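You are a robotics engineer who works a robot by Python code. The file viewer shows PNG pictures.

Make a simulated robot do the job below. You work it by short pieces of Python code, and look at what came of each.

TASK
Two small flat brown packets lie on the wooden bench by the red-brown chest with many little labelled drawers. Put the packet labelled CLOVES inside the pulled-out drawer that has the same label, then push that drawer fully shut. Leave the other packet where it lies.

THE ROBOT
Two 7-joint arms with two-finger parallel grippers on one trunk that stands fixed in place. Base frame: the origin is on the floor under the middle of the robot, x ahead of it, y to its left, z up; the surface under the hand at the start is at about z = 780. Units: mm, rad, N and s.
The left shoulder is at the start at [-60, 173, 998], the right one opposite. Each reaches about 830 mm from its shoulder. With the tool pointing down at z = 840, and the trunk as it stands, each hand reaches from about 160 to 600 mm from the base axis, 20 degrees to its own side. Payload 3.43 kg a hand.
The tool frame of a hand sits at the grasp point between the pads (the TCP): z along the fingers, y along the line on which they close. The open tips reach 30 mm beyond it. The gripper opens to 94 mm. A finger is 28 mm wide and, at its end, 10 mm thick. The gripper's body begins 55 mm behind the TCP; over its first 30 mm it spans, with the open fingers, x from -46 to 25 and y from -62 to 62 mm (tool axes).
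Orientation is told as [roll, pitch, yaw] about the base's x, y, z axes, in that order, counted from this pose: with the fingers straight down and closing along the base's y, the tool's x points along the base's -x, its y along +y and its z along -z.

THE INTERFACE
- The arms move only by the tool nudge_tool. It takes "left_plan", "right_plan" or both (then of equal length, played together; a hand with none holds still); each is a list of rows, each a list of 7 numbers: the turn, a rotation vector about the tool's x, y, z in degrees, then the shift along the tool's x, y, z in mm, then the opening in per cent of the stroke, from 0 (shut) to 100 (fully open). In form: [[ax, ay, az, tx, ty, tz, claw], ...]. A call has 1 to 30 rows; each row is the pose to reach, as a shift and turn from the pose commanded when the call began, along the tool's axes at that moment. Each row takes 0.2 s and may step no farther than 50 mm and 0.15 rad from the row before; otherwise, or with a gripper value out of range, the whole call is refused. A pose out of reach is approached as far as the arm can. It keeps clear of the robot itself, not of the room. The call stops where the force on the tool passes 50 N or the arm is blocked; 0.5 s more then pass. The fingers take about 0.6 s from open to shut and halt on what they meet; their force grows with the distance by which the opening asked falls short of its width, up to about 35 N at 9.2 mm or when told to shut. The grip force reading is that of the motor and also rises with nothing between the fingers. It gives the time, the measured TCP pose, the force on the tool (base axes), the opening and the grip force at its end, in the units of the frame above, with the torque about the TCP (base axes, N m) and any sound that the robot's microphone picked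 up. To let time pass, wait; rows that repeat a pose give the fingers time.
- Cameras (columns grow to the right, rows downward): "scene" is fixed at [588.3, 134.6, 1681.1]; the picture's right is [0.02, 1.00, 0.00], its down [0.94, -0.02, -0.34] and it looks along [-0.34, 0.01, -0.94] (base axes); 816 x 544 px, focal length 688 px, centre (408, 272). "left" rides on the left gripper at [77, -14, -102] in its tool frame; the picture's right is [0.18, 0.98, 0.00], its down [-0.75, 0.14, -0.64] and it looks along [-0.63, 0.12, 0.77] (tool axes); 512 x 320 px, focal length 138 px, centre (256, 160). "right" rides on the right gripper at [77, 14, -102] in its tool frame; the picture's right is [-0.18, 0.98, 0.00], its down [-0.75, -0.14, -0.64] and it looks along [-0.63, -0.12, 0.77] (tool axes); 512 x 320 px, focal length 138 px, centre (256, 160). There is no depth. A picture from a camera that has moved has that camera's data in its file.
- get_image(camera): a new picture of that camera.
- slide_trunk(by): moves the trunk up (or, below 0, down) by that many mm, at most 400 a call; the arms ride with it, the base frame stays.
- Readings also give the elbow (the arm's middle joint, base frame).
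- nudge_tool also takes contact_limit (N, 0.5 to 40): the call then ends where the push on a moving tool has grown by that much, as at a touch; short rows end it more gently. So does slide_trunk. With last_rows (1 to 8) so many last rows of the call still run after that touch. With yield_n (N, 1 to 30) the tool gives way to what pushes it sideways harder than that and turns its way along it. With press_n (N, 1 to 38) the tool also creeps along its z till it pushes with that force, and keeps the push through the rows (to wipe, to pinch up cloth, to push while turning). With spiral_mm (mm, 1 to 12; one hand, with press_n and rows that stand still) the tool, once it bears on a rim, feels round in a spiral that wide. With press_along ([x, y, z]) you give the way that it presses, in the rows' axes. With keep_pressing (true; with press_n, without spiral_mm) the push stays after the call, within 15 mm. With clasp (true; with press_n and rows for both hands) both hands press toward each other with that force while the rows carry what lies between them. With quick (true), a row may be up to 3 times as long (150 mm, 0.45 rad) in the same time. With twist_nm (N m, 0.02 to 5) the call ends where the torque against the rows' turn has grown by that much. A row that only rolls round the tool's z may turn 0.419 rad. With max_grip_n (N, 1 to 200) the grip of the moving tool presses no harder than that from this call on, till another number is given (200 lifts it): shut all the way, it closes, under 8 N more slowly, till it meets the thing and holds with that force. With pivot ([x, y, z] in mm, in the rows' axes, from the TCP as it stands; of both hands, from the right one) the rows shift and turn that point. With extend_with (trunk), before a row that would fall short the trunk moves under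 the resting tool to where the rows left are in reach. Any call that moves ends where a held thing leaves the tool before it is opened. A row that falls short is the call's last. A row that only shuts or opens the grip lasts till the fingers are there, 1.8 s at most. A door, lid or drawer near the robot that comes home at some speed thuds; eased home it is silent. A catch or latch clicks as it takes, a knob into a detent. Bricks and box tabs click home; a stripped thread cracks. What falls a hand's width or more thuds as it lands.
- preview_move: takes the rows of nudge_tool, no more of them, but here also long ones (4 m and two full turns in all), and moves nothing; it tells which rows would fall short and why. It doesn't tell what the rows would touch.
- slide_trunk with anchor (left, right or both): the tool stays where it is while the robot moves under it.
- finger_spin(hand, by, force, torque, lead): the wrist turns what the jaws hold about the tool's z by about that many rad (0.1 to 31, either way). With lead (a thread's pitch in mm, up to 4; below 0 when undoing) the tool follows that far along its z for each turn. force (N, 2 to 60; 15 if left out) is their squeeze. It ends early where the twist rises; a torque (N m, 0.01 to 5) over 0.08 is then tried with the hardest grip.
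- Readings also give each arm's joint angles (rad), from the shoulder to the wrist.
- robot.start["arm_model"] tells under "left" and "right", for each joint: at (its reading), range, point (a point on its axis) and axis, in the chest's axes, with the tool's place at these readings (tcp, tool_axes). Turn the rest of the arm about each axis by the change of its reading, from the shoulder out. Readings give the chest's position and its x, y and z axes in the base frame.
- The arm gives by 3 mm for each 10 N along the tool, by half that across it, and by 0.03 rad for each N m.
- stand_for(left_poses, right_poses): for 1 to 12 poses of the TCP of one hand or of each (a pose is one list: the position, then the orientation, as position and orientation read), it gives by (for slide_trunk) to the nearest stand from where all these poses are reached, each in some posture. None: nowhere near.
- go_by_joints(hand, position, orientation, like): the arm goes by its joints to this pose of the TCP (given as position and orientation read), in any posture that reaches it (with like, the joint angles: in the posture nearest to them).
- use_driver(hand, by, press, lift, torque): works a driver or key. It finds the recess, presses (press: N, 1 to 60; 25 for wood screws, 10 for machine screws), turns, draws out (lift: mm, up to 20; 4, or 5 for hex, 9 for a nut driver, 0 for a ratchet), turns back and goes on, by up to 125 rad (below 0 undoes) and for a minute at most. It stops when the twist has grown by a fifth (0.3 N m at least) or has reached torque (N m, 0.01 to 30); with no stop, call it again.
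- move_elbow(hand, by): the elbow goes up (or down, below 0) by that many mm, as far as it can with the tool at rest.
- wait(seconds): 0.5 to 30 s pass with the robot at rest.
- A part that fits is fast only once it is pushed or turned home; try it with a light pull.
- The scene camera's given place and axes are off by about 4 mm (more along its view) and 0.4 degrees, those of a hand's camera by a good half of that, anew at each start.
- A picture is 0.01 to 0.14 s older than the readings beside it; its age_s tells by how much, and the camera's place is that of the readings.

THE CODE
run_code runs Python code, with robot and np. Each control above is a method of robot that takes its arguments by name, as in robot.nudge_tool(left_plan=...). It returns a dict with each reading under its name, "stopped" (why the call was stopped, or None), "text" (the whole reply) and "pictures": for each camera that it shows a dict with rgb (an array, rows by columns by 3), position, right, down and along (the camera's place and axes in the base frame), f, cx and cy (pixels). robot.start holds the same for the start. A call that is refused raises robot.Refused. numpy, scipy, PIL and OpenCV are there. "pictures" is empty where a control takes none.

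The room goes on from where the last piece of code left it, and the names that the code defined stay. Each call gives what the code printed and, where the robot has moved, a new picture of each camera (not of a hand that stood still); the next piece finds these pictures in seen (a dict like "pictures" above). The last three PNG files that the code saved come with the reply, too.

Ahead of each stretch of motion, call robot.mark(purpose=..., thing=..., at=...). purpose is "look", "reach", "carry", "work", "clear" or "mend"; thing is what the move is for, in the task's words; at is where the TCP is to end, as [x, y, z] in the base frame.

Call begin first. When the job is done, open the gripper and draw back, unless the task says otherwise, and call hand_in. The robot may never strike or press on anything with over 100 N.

Request:
begin()

```text
The code runs in /workdir/runs/start0.
time: 0.0
left_position: [316.5, 291.5, 1098.9]
left_orientation: [0.0, 0.001, 0.002]
left_force: [0.3, 0.2, 0.4]
left_moment: [-0.01, -0.01, 0.0]
left_finger_gap: 94.3
left_gripper_force: 0.1
left_joint angles: [0.047, -0.01, 0.084, 1.52, -0.353, 1.492, 0.016]
left_elbow: [19.6, 280.5, 1290.9]
right_position: [362.4, -31.5, 1048.9]
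right_orientation: [0.0, -0.002, 0.0]
right_force: [-0.2, 1.3, 0.5]
right_moment: [-0.02, 0.03, 0.04]
right_finger_gap: 94.1
right_gripper_force: 0.0
right_joint angles: [-0.328, 0.394, 0.332, 1.438, -0.497, 1.44, 0.709]
right_elbow: [123.0, -210.3, 1261.2]
trunk travel left (down, up): [-275.0, 60.0]
chest position: [-89.5, -0.7, 1001.8]
chest axes: [[0.9891, 0.0004, -0.1472], [-0.0004, 1.0, 0.0], [0.1472, 0.0001, 0.9891]]
at 0 s; pictures: scene, right, left
```

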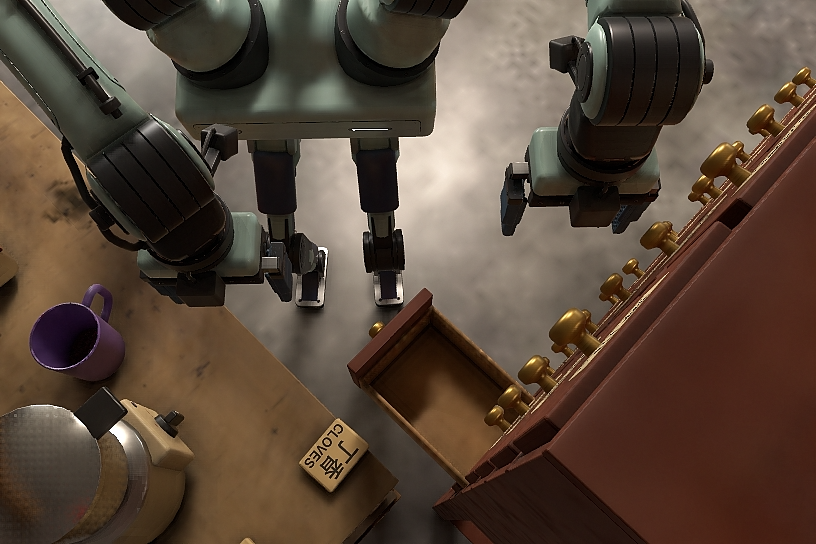

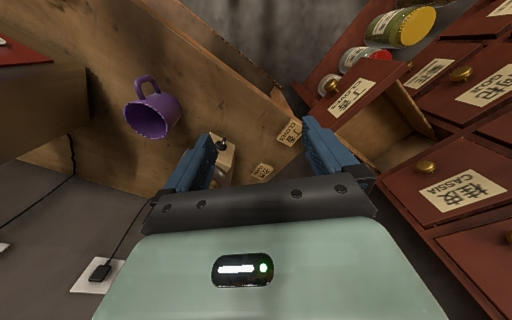

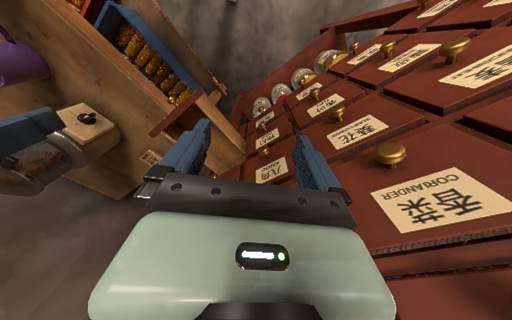

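```python
from PIL import Image
import cv2
S=robot.start
print(S.keys())
for k,v in S['pictures'].items():
    print(k,{a:b for a,b in v.items() if a!='rgb'})
print(S['arm_model'])
def up(p,name,box=None,s=3):
    im=Image.fromarray(p['rgb'])
    if box: im=im.crop(box)
    im=im.resize((int(im.width*s),int(im.height*s)),Image.LANCZOS)
    im.save(name)
P0=S['pictures']
up(P0['scene'],'a.png',(280,260,580,544),4)
up(P0['right'],'b.png',None,3)
up(P0['left'],'c.png',None,3)
```

```text
dict_keys(['stopped', 'text', 'time', 'left_position', 'left_orientation', 'left_force', 'left_moment', 'left_finger_gap', 'left_gripper_force', 'left_joint angles', 'left_elbow', 'right_position', 'right_orientation', 'right_force', 'right_moment', 'right_finger_gap', 'right_gripper_force', 'right_joint angles', 'right_elbow', 'trunk travel left (down, up)', 'chest position', 'chest axes', 'pictures', 'arm_model'])
scene {'position': array([ 588.3,  134.6, 1681.1]), 'right': array([0.0229, 0.9997, 0.    ]), 'down': array([ 0.9416, -0.0215, -0.3361]), 'along': array([-0.336 ,  0.0077, -0.9418]), 'f': 688.1, 'cx': 408.0, 'cy': 272.0, 'age_s': 0.032}
right {'position': array([ 285.2,  -18. , 1151.2]), 'right': array([1.842e-01, 9.829e-01, 1.000e-04]), 'down': array([ 0.7535, -0.1413,  0.6421]), 'along': array([ 0.6312, -0.1182, -0.7666]), 'f': 137.5, 'cx': 256.0, 'cy': 160.0, 'age_s': 0.034}
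left {'position': array([ 239. ,  278. , 1200.7]), 'right': array([-0.1852,  0.9827,  0.0011]), 'down': array([0.7534, 0.1412, 0.6422]), 'along': array([ 0.6309,  0.1198, -0.7665]), 'f': 137.5, 'cx': 256.0, 'cy': 160.0, 'age_s': 0.025}
{'left': {'at': [0.04643, -0.00995, 0.08395, 1.52053, -0.35203, 1.49243, 0.01518], 'range': [[-2.25147, 2.25147], [-1.46608, 2.05949], [-2.56563, 2.56563], [0.03491, 2.56563], [-2.86234, 2.86234], [-2.00713, 2.00713], [-3.00197, 3.00197]], 'point': [[30.0, 119.2, -148.5], [30.0, 173.4, 0.0], [29.0, 206.6, 90.9], [62.2, 282.7, 303.7], [155.1, 293.5, 343.6], [357.0, 290.5, 357.6], [367.3, 290.5, 288.3]], 'axis': [[0.0, 0.3429, 0.9394], [-0.0464, 0.9384, -0.3425], [0.01, -0.3424, -0.9395], [0.0376, 0.939, -0.3419], [-0.9975, 0.0147, -0.0693], [0.0146, 0.9999, 0.0022], [-0.1472, 0.0, 0.9891]], 'slides': [False, False, False, False, False, False, False], 'tcp': [387.1, 290.5, 154.8], 'tool_axes': [[-0.9891, -0.0005, -0.1472], [-0.0005, 1.0, 0.0], [0.1472, 0.0, -0.9891]]}, 'right': {'at': [-0.32847, 0.39444, 0.33144, 1.43798, -0.49812, 1.44042, 0.7093], 'range': [[-2.25147, 2.25147], [-1.46608, 2.05949], [-2.56563, 2.56563], [0.03491, 2.56563], [-2.86234, 2.86234], [-2.00713, 2.00713], [-3.00197, 3.00197]], 'point': [[30.0, -119.2, -148.5], [30.0, -173.4, 0.0], [65.2, -192.8, 88.0], [172.9, -213.9, 288.4], [255.0, -162.6, 319.4], [409.4, -31.9, 315.8], [419.7, -31.9, 246.6]], 'axis': [[0.0, 0.3429, -0.9394], [-0.3226, 0.8891, 0.3246], [0.3638, -0.2001, 0.9098], [-0.5894, 0.7069, 0.3911], [0.7632, 0.646, -0.0175], [-0.6444, 0.7587, -0.096], [0.1475, 0.0002, -0.9891]], 'slides': [False, False, False, False, False, False, False], 'tcp': [439.6, -31.8, 113.1], 'tool_axes': [[-0.9891, -0.0002, -0.1475], [-0.0002, 1.0, 0.0001], [0.1475, 0.0002, -0.9891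]]}}
at 0 s; pictures: a.png, b.png, c.png
```

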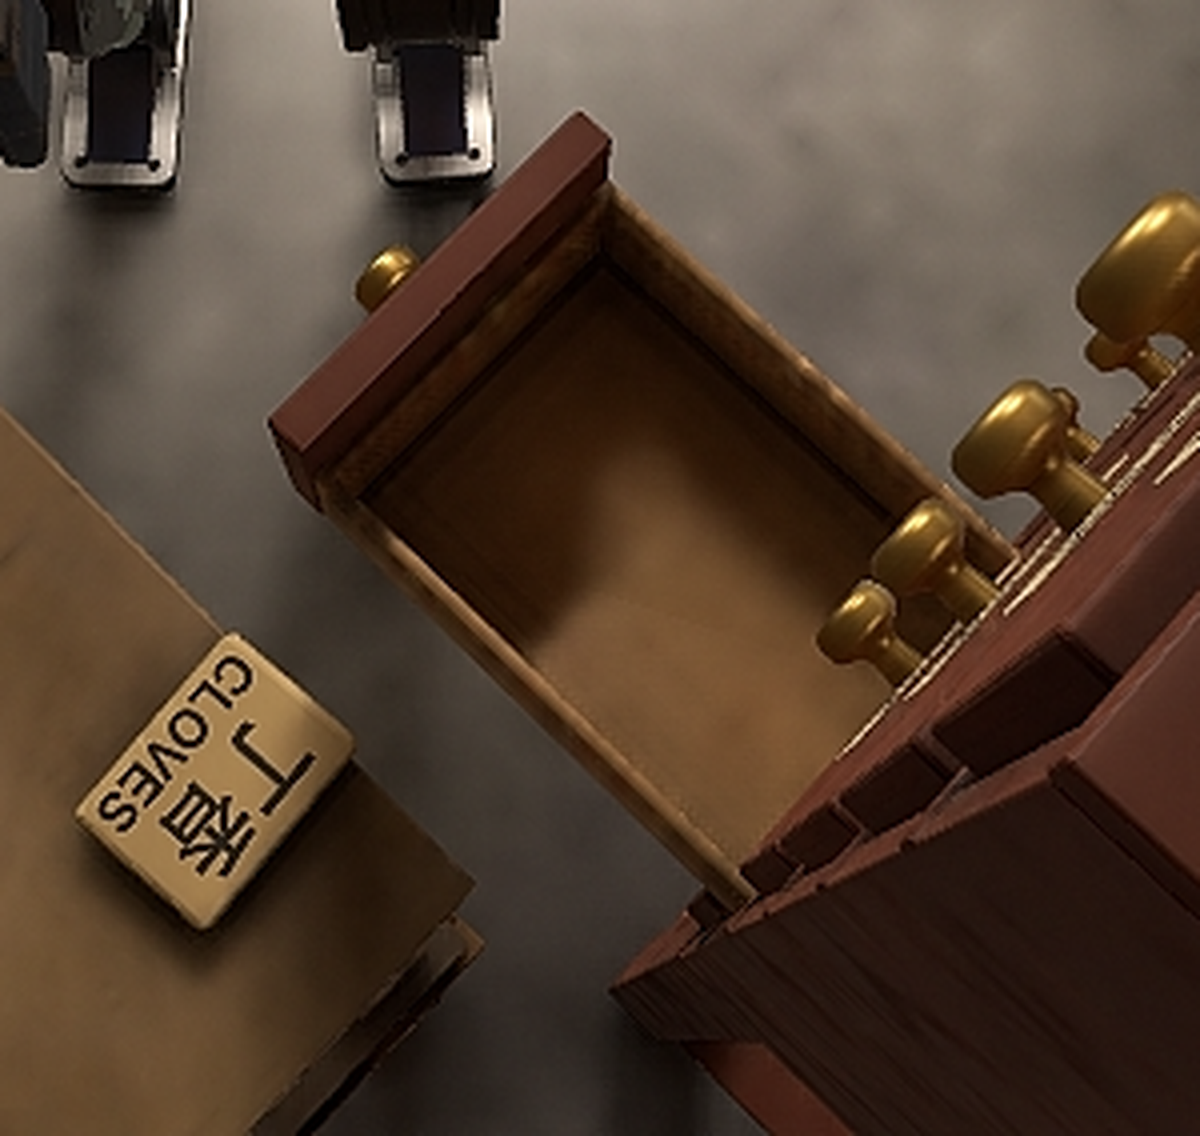

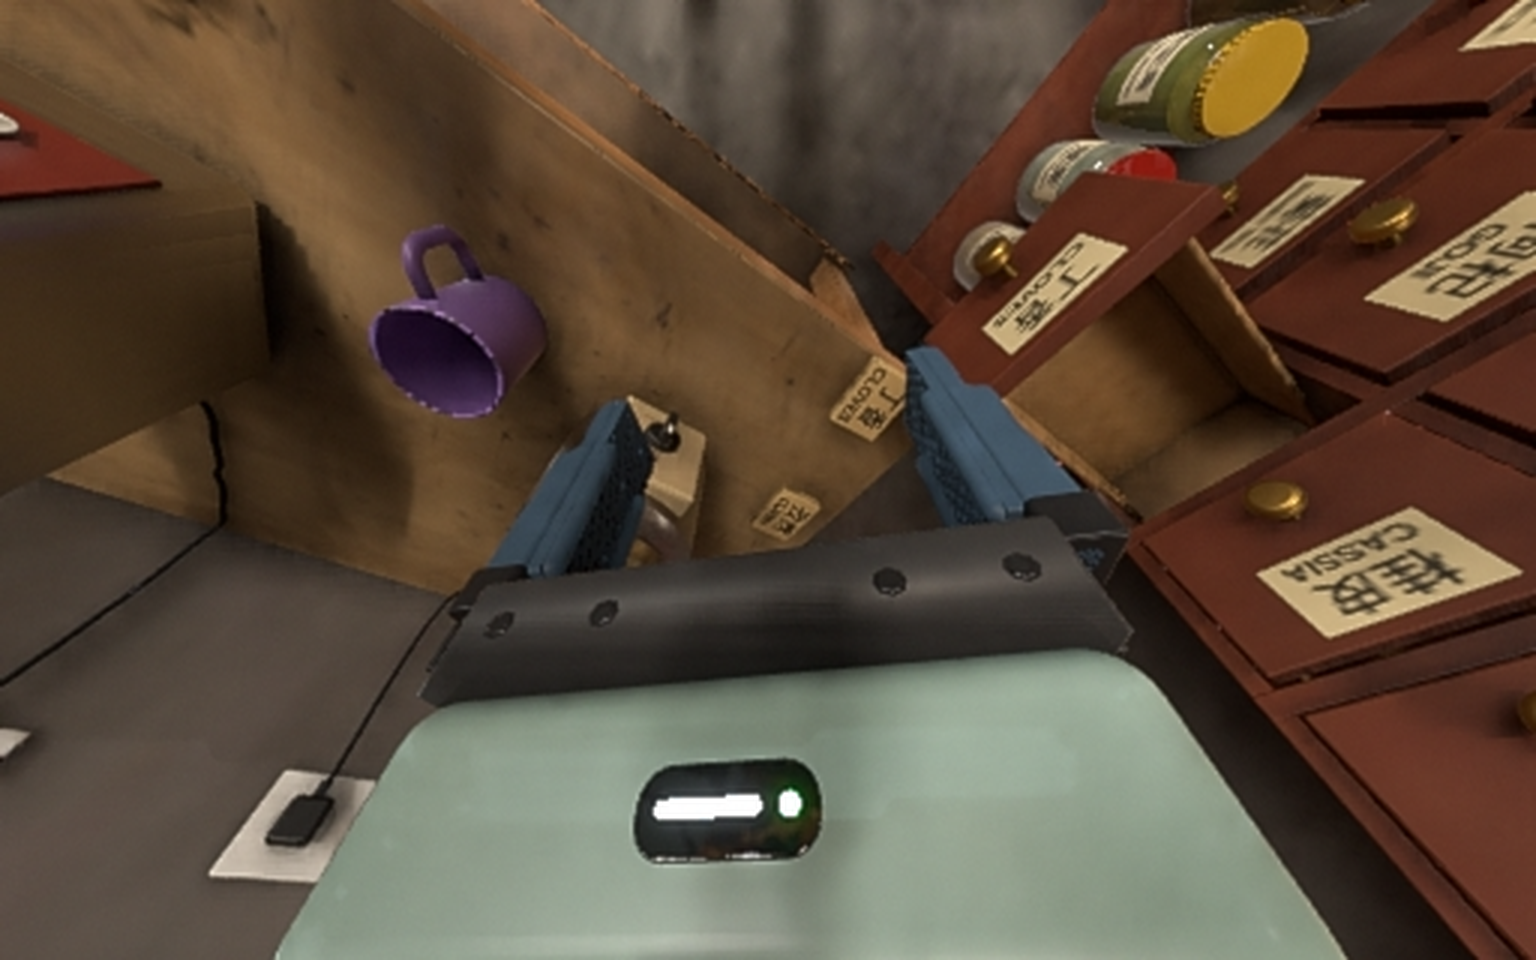

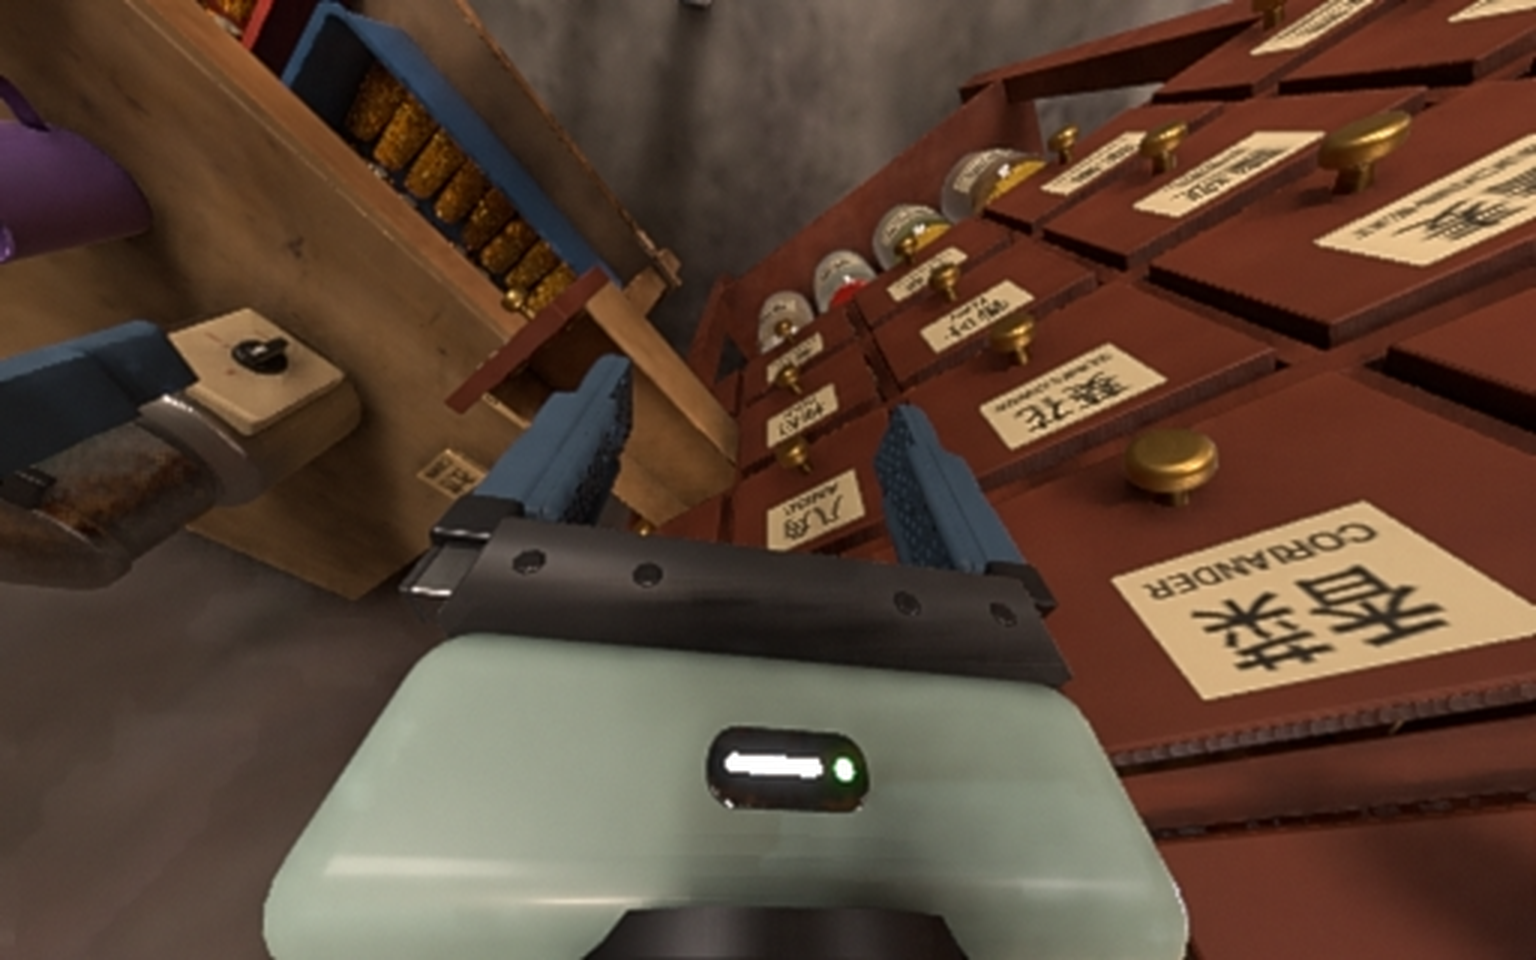

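```python
def grid(p,name,box,s,step=10,gamma=0.7):
    a=(255*(p['rgb']/255.)**gamma).astype(np.uint8)
    im=Image.fromarray(a).crop(box)
    im=np.array(im.resize((int(im.width*s),int(im.height*s)),Image.BICUBIC))
    for x in range((box[0]//step+1)*step,box[2],step):
        X=int((x-box[0])*s); cv2.line(im,(X,0),(X,8),(0,255,255),1); 
        if x%(2*step)==0: cv2.putText(im,str(x),(X-12,22),0,0.4,(0,255,255),1)
    for y in range((box[1]//step+1)*step,box[3],step):
        Y=int((y-box[1])*s); cv2.line(im,(0,Y),(8,Y),(0,255,255),1); 
        if y%(2*step)==0: cv2.putText(im,str(y),(10,Y+4),0,0.4,(0,255,255),1)
    Image.fromarray(im).save(name)
grid(P0['right'],'a.png',(260,40,460,200),7)
grid(P0['left'],'b.png',(120,70,300,200),7)
grid(P0['scene'],'c.png',(280,270,560,544),4.5)
```

```text
at 0 s; pictures: a.png, b.png, c.png
```

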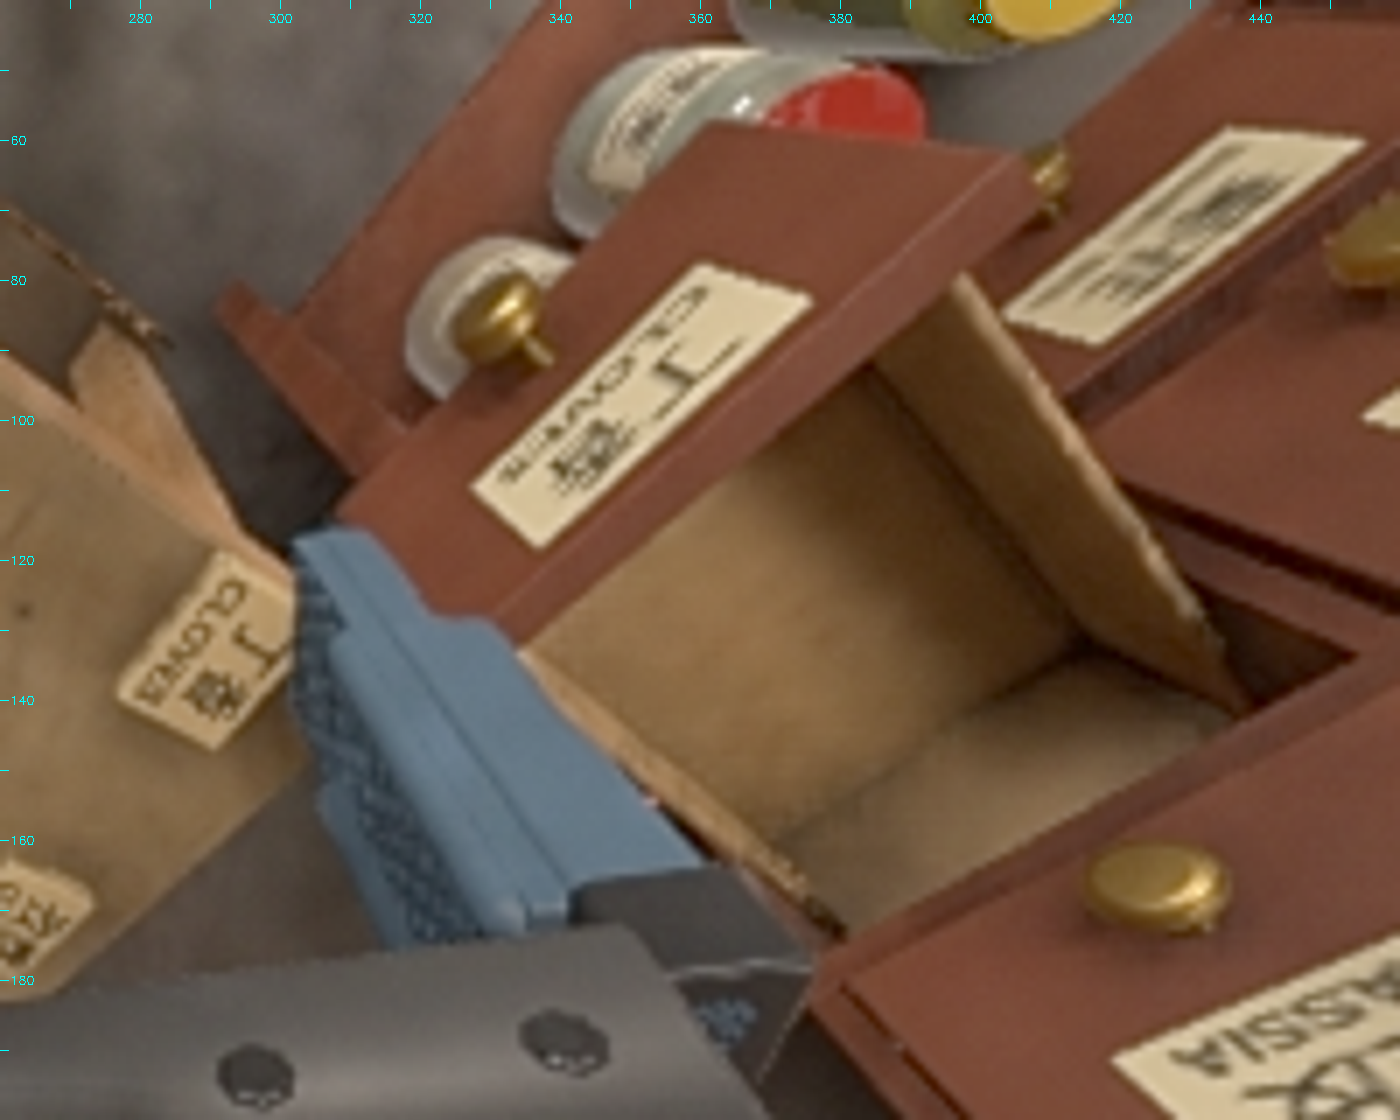

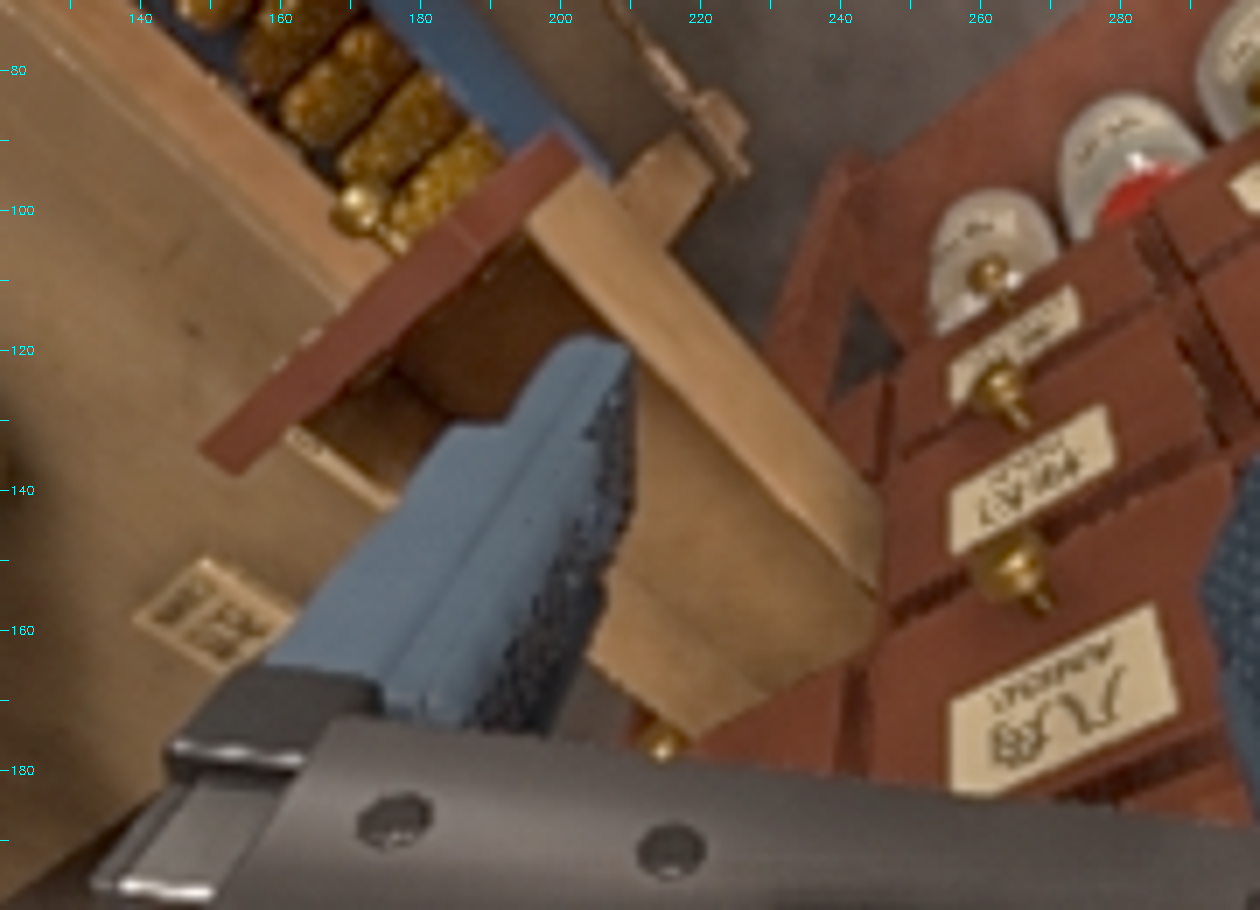

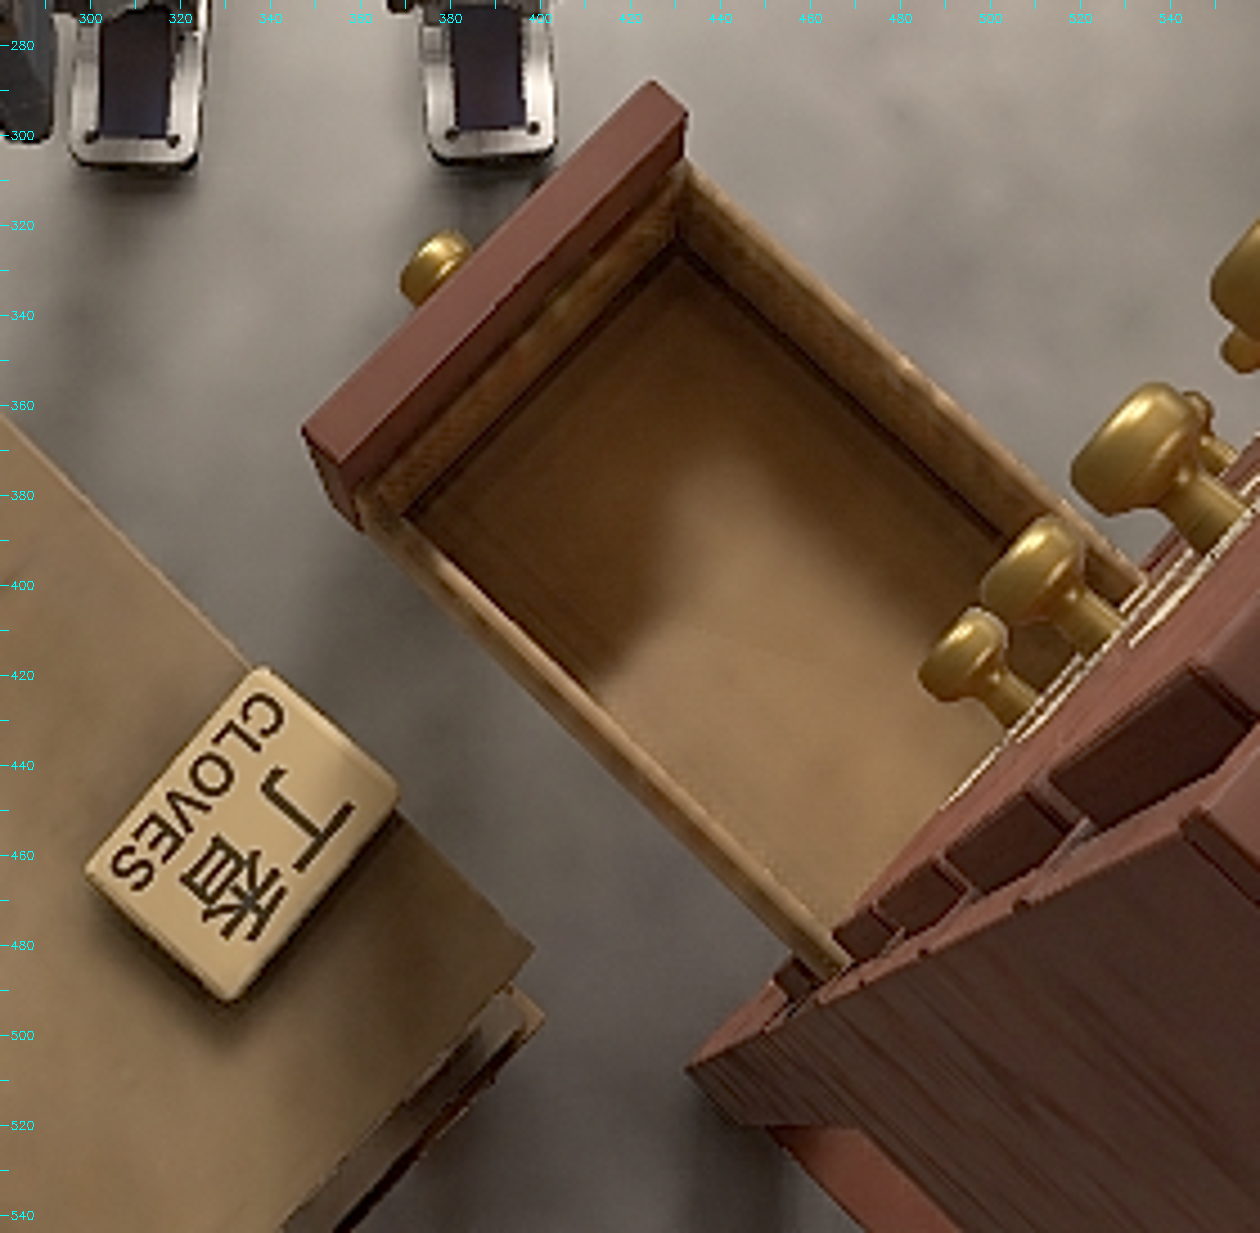

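```python
def ray(p,u,v):
    d=p['along']+p['right']*(u-p['cx'])/p['f']+p['down']*(v-p['cy'])/p['f']
    return np.array(p['position'],float),d/np.linalg.norm(d)
def tri(*obs):
    A=np.zeros((3,3));b=np.zeros(3);R=[]
    for p,u,v in obs:
        o,d=ray(p,u,v);M=np.eye(3)-np.outer(d,d);A+=M;b+=M@o;R.append((o,M))
    X=np.linalg.solve(A,b)
    return X.round(1),[round(float(np.linalg.norm(M@(X-o))),1) for o,M in R]
def onz(p,u,v,z):
    o,d=ray(p,u,v);return (o+d*(z-o[2])/d[2]).round(1)
def proj(p,X):
    d=np.array(X,float)-p['position'];z=d@p['along']
    return np.array([p['cx']+p['f']*(d@p['right'])/z,p['cy']+p['f']*(d@p['down'])/z])
sc=lambda x,y:(P0['scene'],280+x/4.5,270+y/4.5)
rc=lambda x,y:(P0['right'],260+x/7,40+y/7)
lc=lambda x,y:(P0['left'],120+x/7,70+y/7)
print('packet top',tri(sc(260,664),rc(220,548)))
print('packet left',tri(sc(82,872),rc(113,696)))
print('packet bottom',tri(sc(227,1005),rc(214,752)))
print('front top outer left corner',tri(sc(653,80),rc(1012,151),lc(450,222)))
print('front top inner left corner',tri(sc(688,113),rc(1040,203),lc(480,252)))
print('front top outer right corner',tri(sc(302,430),lc(198,449)))
print('front top inner right corner',tri(sc(340,465),lc(235,477)))
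print('front bottom outer left',tri(rc(705,122),lc(556,132)))
print('knob',tri(sc(436,270),rc(497,318),lc(358,208)))
print('side wall left top at front',tri(sc(690,170),rc(960,275),lc(530,220)))
print('knob above',tri(sc(962,655),rc(1155,885)))
for q in [(260,664),(82,872),(227,1005),(402,790)]:
    print([onz(*sc(*q),z) for z in (780,795)])
print('bench corner',onz(*sc(535,947),780), onz(*sc(0,413),780))
```

```text
packet top (array([462.6,  48.9, 775.1]), [3.0, 3.0])
packet left (array([ 5.205e+02, -2.000e-01,  7.805e+02]), [2.5, 2.5])
packet bottom (array([556.8,  42.1, 784.7]), [3.2, 3.2])
front top outer left corner (array([340.1, 162.4, 937.3]), [3.5, 4.6, 2.5])
front top inner left corner (array([348.5, 170.3, 937.7]), [3.6, 3.8, 0.4])
front top outer right corner (array([430. ,  72.3, 932.4]), [1.4, 1.4])
front top inner right corner (array([438.6,  81.4, 932.7]), [1.1, 1.1])
front bottom outer left (array([338.8, 162.6, 846.5]), [2.4, 2.4])
knob (array([369.9, 104.4, 868.7]), [3.8, 4.0, 0.4])
side wall left top at front (array([356.1, 174.1, 916.1]), [6.2, 8.1, 9.5])
knob above (array([491.1, 225.7, 982.9]), [4.0, 4.0])
[array([464.5,  46.6, 780. ]), array([466.6,  48.1, 795. ])]
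[array([521.1,  -2.7, 780. ]), array([ 5.222e+02, -4.000e-01,  7.950e+02])]
[array([557.7,  38.6, 780. ]), array([558.2,  40.2, 795. ])]
[array([500.7,  87.3, 780. ]), array([502.2,  88.1, 795. ])]
bench corner [544.2 124.2 780. ] [389.5 -30.9 780. ]
at 0 s; pictures: none, as the robot has not moved
```

```python
U=np.array([1,-1,0])/2**.5; V=np.array([1,1,0])/2**.5; Z=np.array([0,0,1.])
def uv(X): X=np.array(X,float); return np.array([X@U,X@V,X[2]]).round(1)
def xyz(u,v,z): return u*U+v*V+z*Z
for n,X in dict(a=[340.1,162.4,937.3],b=[348.5,170.3,937.7],c=[430,72.3,932.4],d=[438.6,81.4,932.7],knob=[369.9,104.4,868.7],knob2=[491.1,225.7,982.9]).items(): print(n,uv(X))
print('side wall right at chest',uv(onz(*sc(842,965),912)),'left',uv(onz(*sc(1140,580),912)))
print('side wall right at front',uv(onz(*sc(365,505),912)),'left',uv(onz(*sc(690,170),912)))
for z in (845,855): print('floor corners',uv(onz(*sc(680,245),z)),uv(onz(*sc(408,520),z)))
grid(P0['scene'],'a.png',(0,270,280,544),4)
grid(P0['scene'],'b.png',(460,40,816,400),3.5)
grid(P0['scene'],'c.png',(120,0,740,320),2.4,20)
```

```text
a [125.7 355.3 937.3]
b [126.  366.8 937.7]
c [252.9 355.2 932.4]
d [252.6 367.7 932.7]
knob [187.7 335.4 868.7]
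knob2 [187.7 506.9 982.9]
side wall right at chest [253.  533.9 912. ] left [134.4 526.2 912. ]
side wall right at front [253.7 374.3 912. ] left [133.9 373.5 912. ]
floor corners [135.6 374.4 845. ] [242.7 373.6 845. ]
floor corners [137.8 376.  855. ] [243.7 375.3 855. ]
at 0 s; pictures: a.png, b.png, c.png
```

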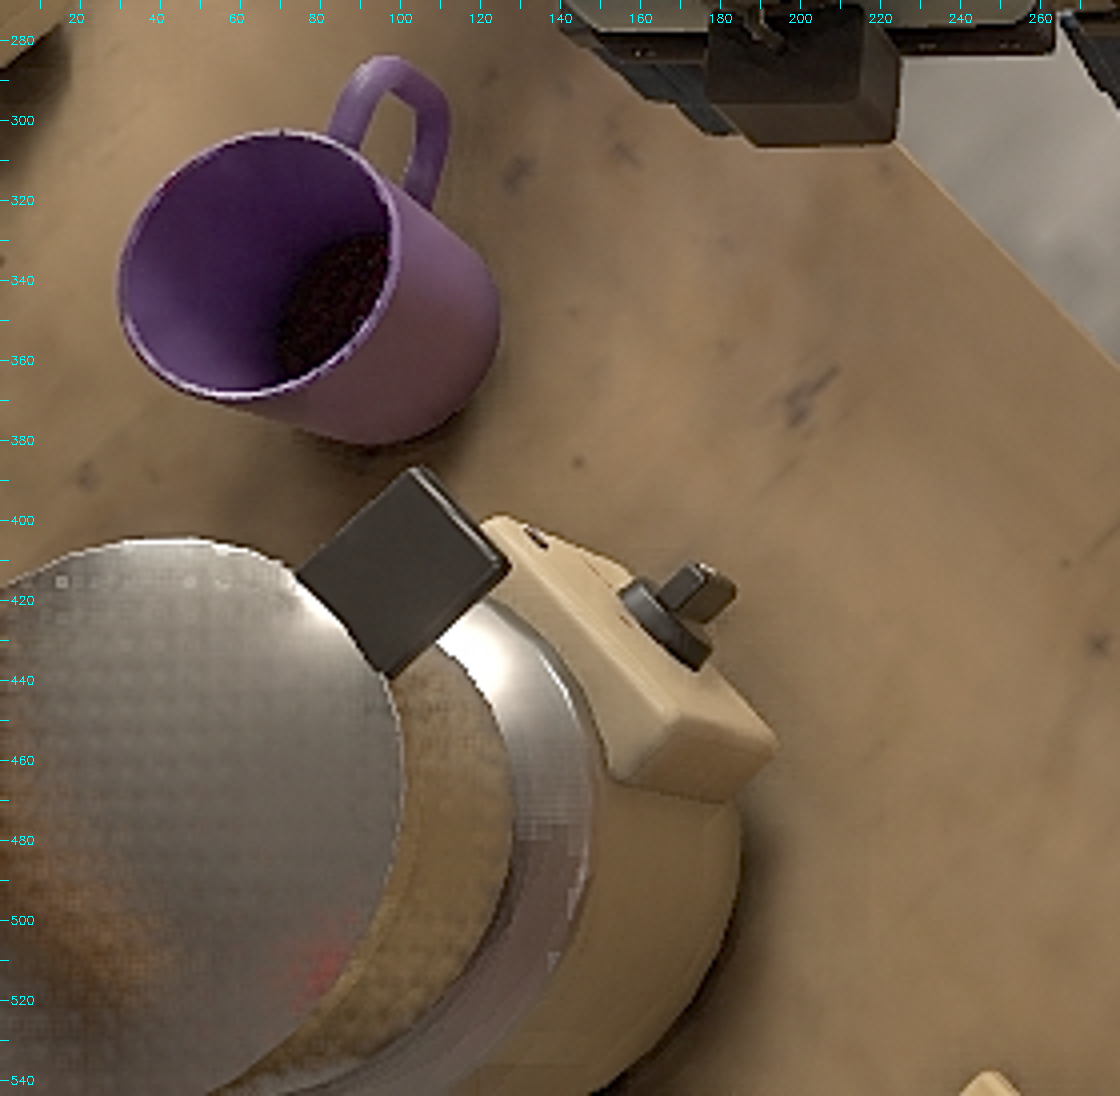

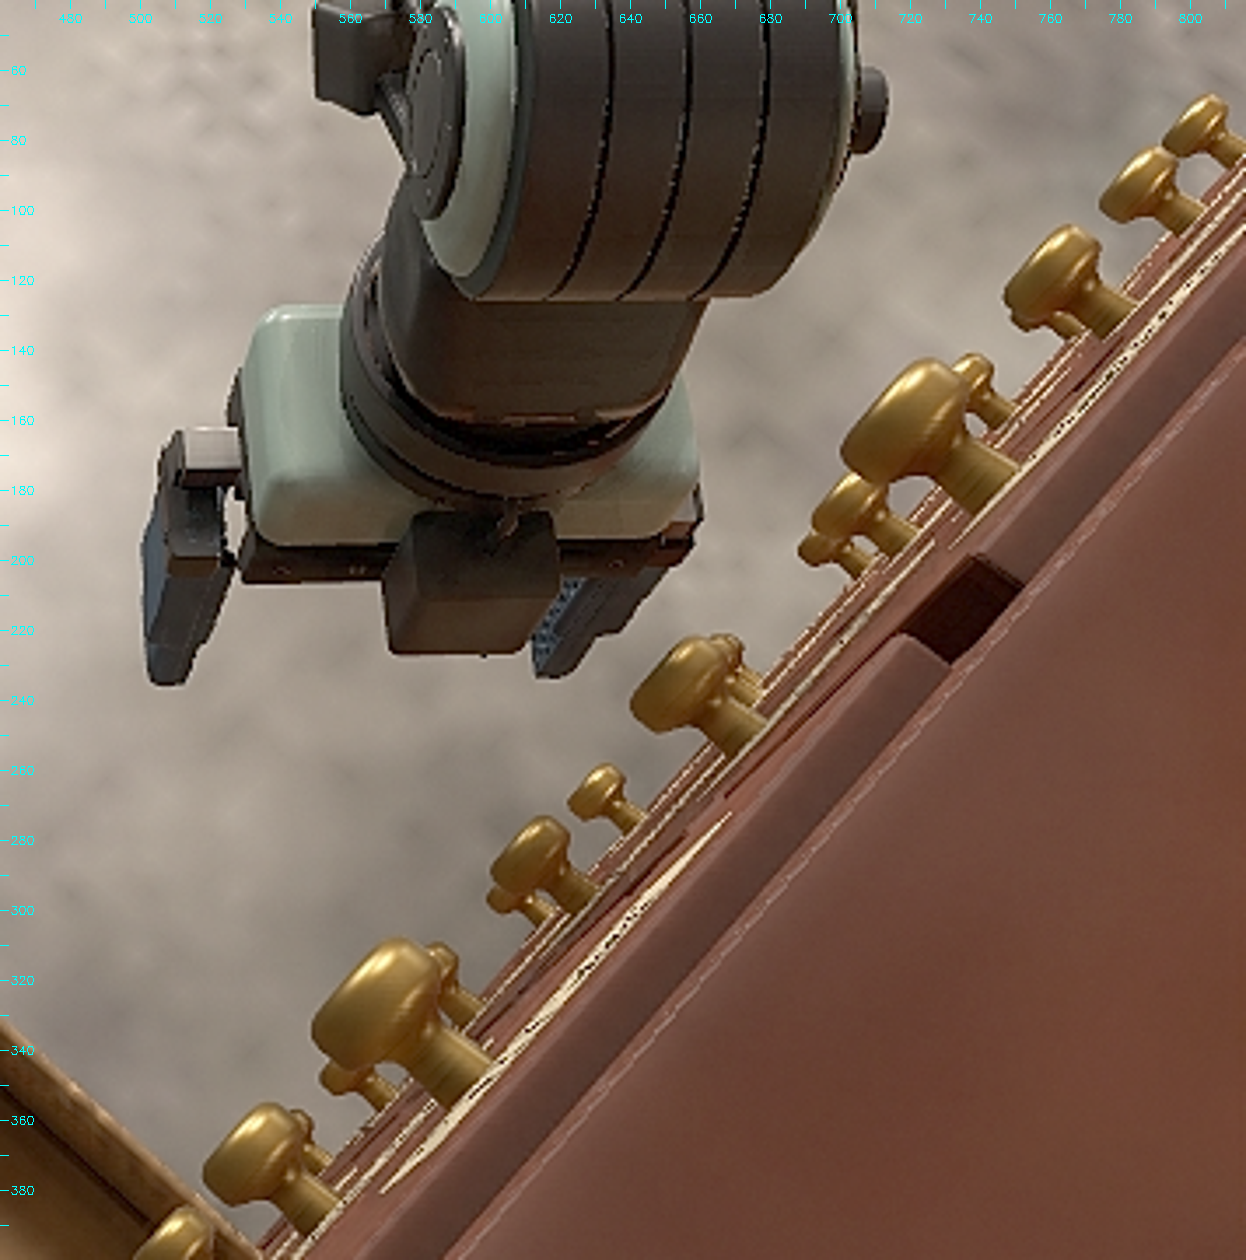

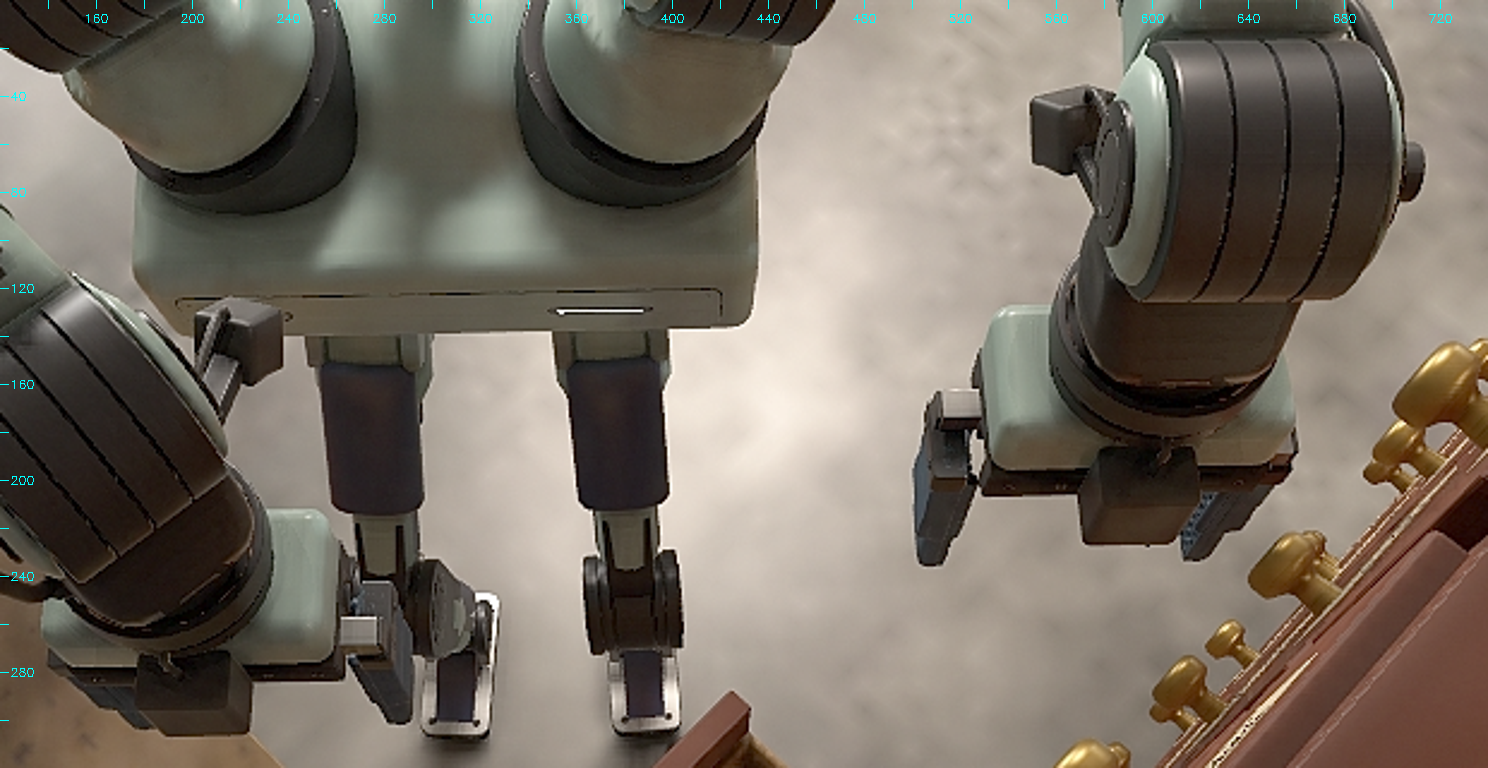

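```python
from scipy.spatial.transform import Rotation as Rot, Slerp
R0=np.diag([-1.,1,-1])
def Rof(o): return Rot.from_euler('xyz',o).as_matrix()@R0
def oof(R): return Rot.from_matrix(R@R0).as_euler('xyz')
def Ryaw(deg,tilt=0):
    # tilt>0: wrist leans toward the camera side (tool +x)
    return Rof([0,0,np.radians(deg)])@Rot.from_euler('y',-np.radians(tilt)).as_matrix()
last=S
def pose(h='right'): return np.array(last[h+'_position'],float),Rof(last[h+'_orientation'])
def rows_of(poses,h='right'):
    p0,Ra=pose(h);out=[]
    for p,R,g in poses:
        rv=Rot.from_matrix(Ra.T@R).as_rotvec(degrees=True);t=Ra.T@(np.array(p)-p0)
        out.append([*map(float,rv),*map(float,t),float(g)])
    return out
def steps(poses,h='right'):
    p,R=pose(h);o=[]
    for q,Q,g in poses:
        o.append((round(float(np.linalg.norm(q-p)),1),round(float(Rot.from_matrix(R.T@Q).magnitude()),3)));p,R=q,Q
    return o
def ease(n,a=0.25):
    t=(np.arange(n)+.5)/n;v=np.minimum(1,np.minimum(t,1-t)/a);s=np.cumsum(v);return s/s[-1]
def sm(x): x=np.clip(x,0,1);return x*x*(3-2*x)
def show(r):
    for k in ('stopped','time','right_position','right_orientation','right_force','right_moment','right_finger_gap','right_gripper_force','right_joint angles','right_elbow','left_position','chest position'): print(k,r.get(k))
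    print('uv',uv(r['right_position']))
c=np.mean([onz(*sc(*q),785) for q in [(260,664),(82,872),(227,1005),(402,790)]],0);print(c,uv(c))
p0,_=pose();hover=np.array([c[0],c[1]+1,875.])
YG=138
path=[]
for s in ease(22):
    p=p0+(hover-p0)*s; p[2]=p0[2]+(hover[2]-p0[2])*s**2.2
    path.append((p,Ryaw(YG*min(1,s)),100-15*s))
print(steps(path))
for p,R,g in path[::3]: print(uv(p),uv(p+R@[77,14,-102]),uv(p+R@[0,62,30]),uv(p+R@[0,-62,30]))
r=robot.preview_move(right_plan=rows_of(path+[(np.array([c[0],c[1],803.]),Ryaw(YG),85),(np.array([c[0],c[1],1000.]),Ryaw(YG),85),(xyz(189,428,1000),Ryaw(45),60),(xyz(189,428,880),Ryaw(45),60),(xyz(189,428,1000),Ryaw(45),60),(xyz(189,280,900),Ryaw(45,60),0),(xyz(189,490,900),Ryaw(45,60),0)]));print(r['text'])
print(Ryaw(45,60).round(2))
```

```text
[511.425  42.975 785.   ] [331.2 392.  785. ]
[(0.9, 0.013), (2.8, 0.04), (4.6, 0.066), (6.5, 0.093), (8.4, 0.119), (10.5, 0.146), (10.8, 0.146), (11.4, 0.146), (12.0, 0.146), (12.8, 0.146), (13.8, 0.146), (14.8, 0.146), (15.9, 0.146), (17.1, 0.146), (18.4, 0.146), (19.7, 0.146), (21.1, 0.146), (18.4, 0.119), (15.0, 0.093), (11.1, 0.066), (6.8, 0.04), (2.3, 0.013)]
[ 278.8  234.9 1048.9] [ 215.1  189.5 1150.9] [ 234.4  278.1 1018.9] [ 323.2  191.6 1018.9]
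[ 283.1  247.9 1048.1] [ 229.6  190.9 1150.1] [ 231.   281.6 1018.1] [ 335.2  214.3 1018.1]
[ 292.   275.  1040.1] [ 265.6  201.3 1142.1] [ 230.8  285.1 1010.1] [ 353.1  264.9 1010.1]
[ 301.4  303.8 1020.4] [ 308.7  225.8 1122.4] [241.7 287.  990.4] [361.1 320.5 990.4]
[310.8 332.5 988. ] [ 350.4  265.  1090. ] [263.8 292.1 958. ] [357.8 373.  958. ]
[320.2 361.3 941.8] [ 384.7  316.9 1043.8] [294.7 304.8 911.8] [345.8 417.8 911.8]
[328.  384.9 893.4] [403.9 365.8 995.4] [323.8 323.  863.4] [332.1 446.7 863.4]
[330.5 392.7 875. ] [408.2 382.8 977. ] [333.8 330.8 845. ] [327.3 454.6 845. ]
right hand would fall short: row 24, 25, 27 (row 24: the arm is stretched; short by 70.0 mm and 0.0 rad; another posture of the arm reaches the last pose; with extend_with the robot looks for a place from which the rows are in reach)
[[-0.35 -0.71  0.61]
 [-0.35  0.71  0.61]
 [-0.87  0.   -0.5 ]]
at 0 s; pictures: scene
```

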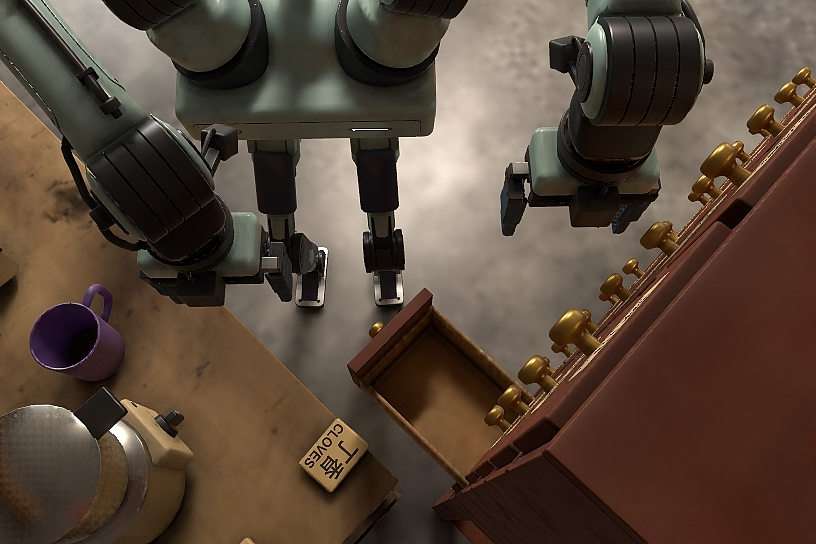

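```python
def pv(h,poses):
    r=robot.preview_move(**{h+'_plan':rows_of(poses,h)});print(h,r['text'])
    return r
G=np.array([c[0],c[1],803.])
for h in ('right','left'):
    for z in (930,960,980):
        print(z)
        pv(h,[(G+[0,0,100],Ryaw(YG),85),(G,Ryaw(YG),85),(xyz(315,400,z),Ryaw(YG),85),(xyz(250,420,z),Ryaw(100),85),(xyz(189,428,z),Ryaw(45),60),(xyz(189,428,880),Ryaw(45),60),(xyz(189,428,z),Ryaw(45),60)])
L=[(G,Ryaw(YG)),(xyz(320,400,970),Ryaw(YG)),(xyz(189,428,970),Ryaw(45)),(xyz(189,428,880),Ryaw(45))]
PL=[[*map(float,p),*map(float,oof(R))] for p,R in L]
print(robot.stand_for(right_poses=PL)['text'])
print(robot.stand_for(left_poses=PL)['text'])
```

```text
930
right right hand would fall short: row 3 (row 3: the arm is stretched; short by 7.0 mm and 0.0 rad; another posture of the arm reaches the last pose; with extend_with the robot looks for a place from which the rows are in reach)
960
right right hand would fall short: row 3, 4, 5 (row 3: the arm is stretched; short by 30.0 mm and 0.0 rad; another posture of the arm reaches the last pose; with extend_with the robot looks for a place from which the rows are in reach)
980
right right hand would fall short: row 3, 4, 5, 7 (row 3: the arm is stretched; short by 56.0 mm and 0.0 rad; the last pose is in reach with the trunk moved by 50.0 mm; with extend_with the robot looks for a place from which the rows are in reach)
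930
left every row is in reach
960
left every row is in reach
980
left every row is in reach
by: None
by: None
at 0 s; pictures: scene
```

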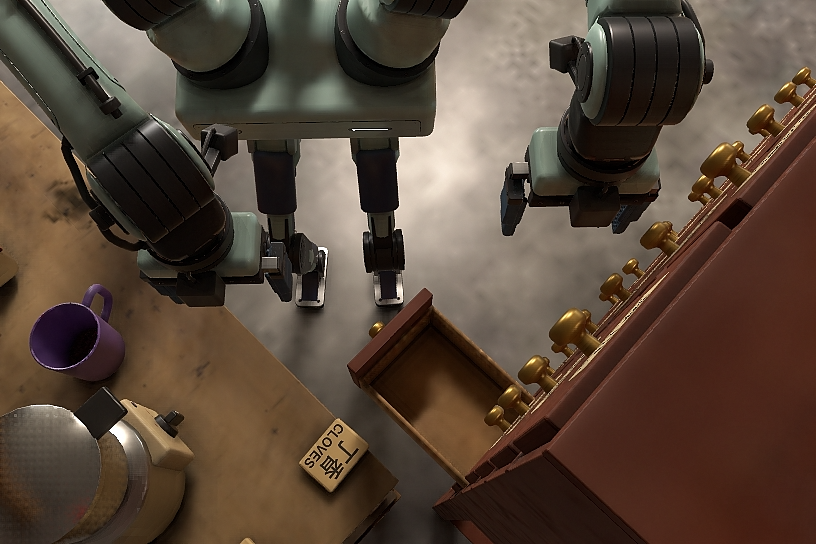

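```python
def Rl(yaw,lean=0):
    # wrist leans toward -V (away from chest)
    return Rot.from_rotvec(U*np.radians(lean)).as_matrix()@Ryaw(yaw)
print(Rl(45,60).round(2))
for extra in (0,8,15):
    e=np.array([.94,.35,0])*extra
    pv('right',[(hover+e,Rl(YG),85),(G+e,Rl(YG),85),(G+e+[0,0,50],Rl(YG),85),(xyz(325,398,930)+e,Rl(YG,8),85),(xyz(300,410,978)+e,Rl(120,14),85),(xyz(240,424,982)+e,Rl(80,14),85),(xyz(189,428,960)+e,Rl(48,10),60),(xyz(189,428,915)+e,Rl(48,4),60),(xyz(189,428,880)+e,Rl(48),60),(xyz(189,428,980)+e,Rl(48,14),60),(xyz(189,300,990),Rl(45,45),60),(xyz(189,290,890),Rl(45,65),0),(xyz(189,490,890),Rl(45,65),0)])
```

```text
[[-0.35 -0.71  0.61]
 [-0.35  0.71  0.61]
 [-0.87 -0.   -0.5 ]]
right every row is in reach
right every row is in reach
right right hand would fall short: row 1, 2, 3 (row 1: the arm is stretched; short by 12.0 mm and 0.087 rad; another posture of the arm reaches the last pose; with extend_with the robot looks for a place from which the rows are in reach)
at 0 s; pictures: scene
```

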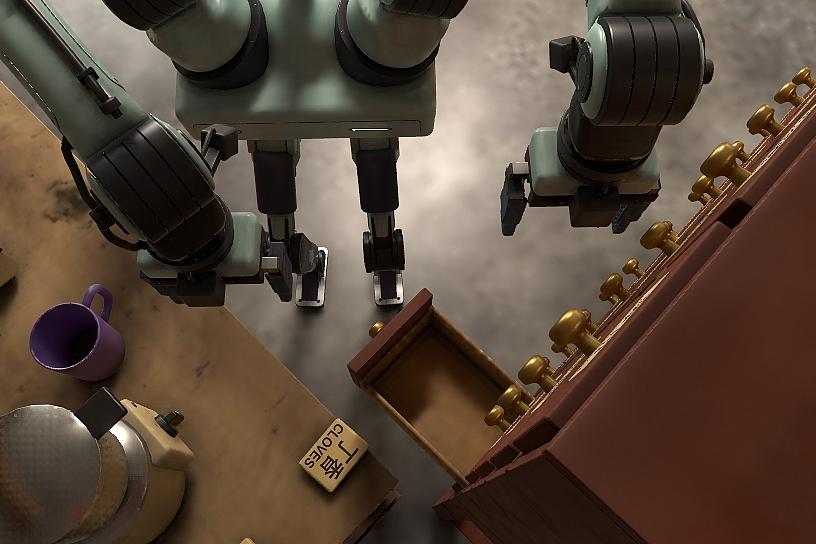

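```python
hover=np.array([c[0],c[1]+1,865.])
path=[]
for s in ease(22):
    p=p0+(hover-p0)*s; p[2]=p0[2]+(hover[2]-p0[2])*s**2.0
    path.append((p,Ryaw(YG*min(1,s)),100-15*s))
print(robot.preview_move(right_plan=rows_of(path))['text'])
robot.mark(purpose='reach',thing='packet labelled CLOVES',at=[float(x) for x in hover])
last=robot.nudge_tool(right_plan=rows_of(path));show(last)
```

```text
every row is in reach
stopped None
time 4.9
right_position [511.0, 44.3, 864.3]
right_orientation [0.004, -0.002, 2.409]
right_force [-0.3, -0.1, 0.0]
right_moment [0.02, 0.01, 0.0]
right_finger_gap 79.9
right_gripper_force 0.1
right_joint angles [-0.3, 1.223, 0.536, 0.552, -0.88, 1.51, -1.824]
right_elbow [248.0, -98.5, 1065.6]
left_position [316.5, 291.5, 1098.9]
chest position [-89.5, -0.7, 1001.8]
uv [330.  392.7 864.3]
at 5 s; pictures: scene, right
```

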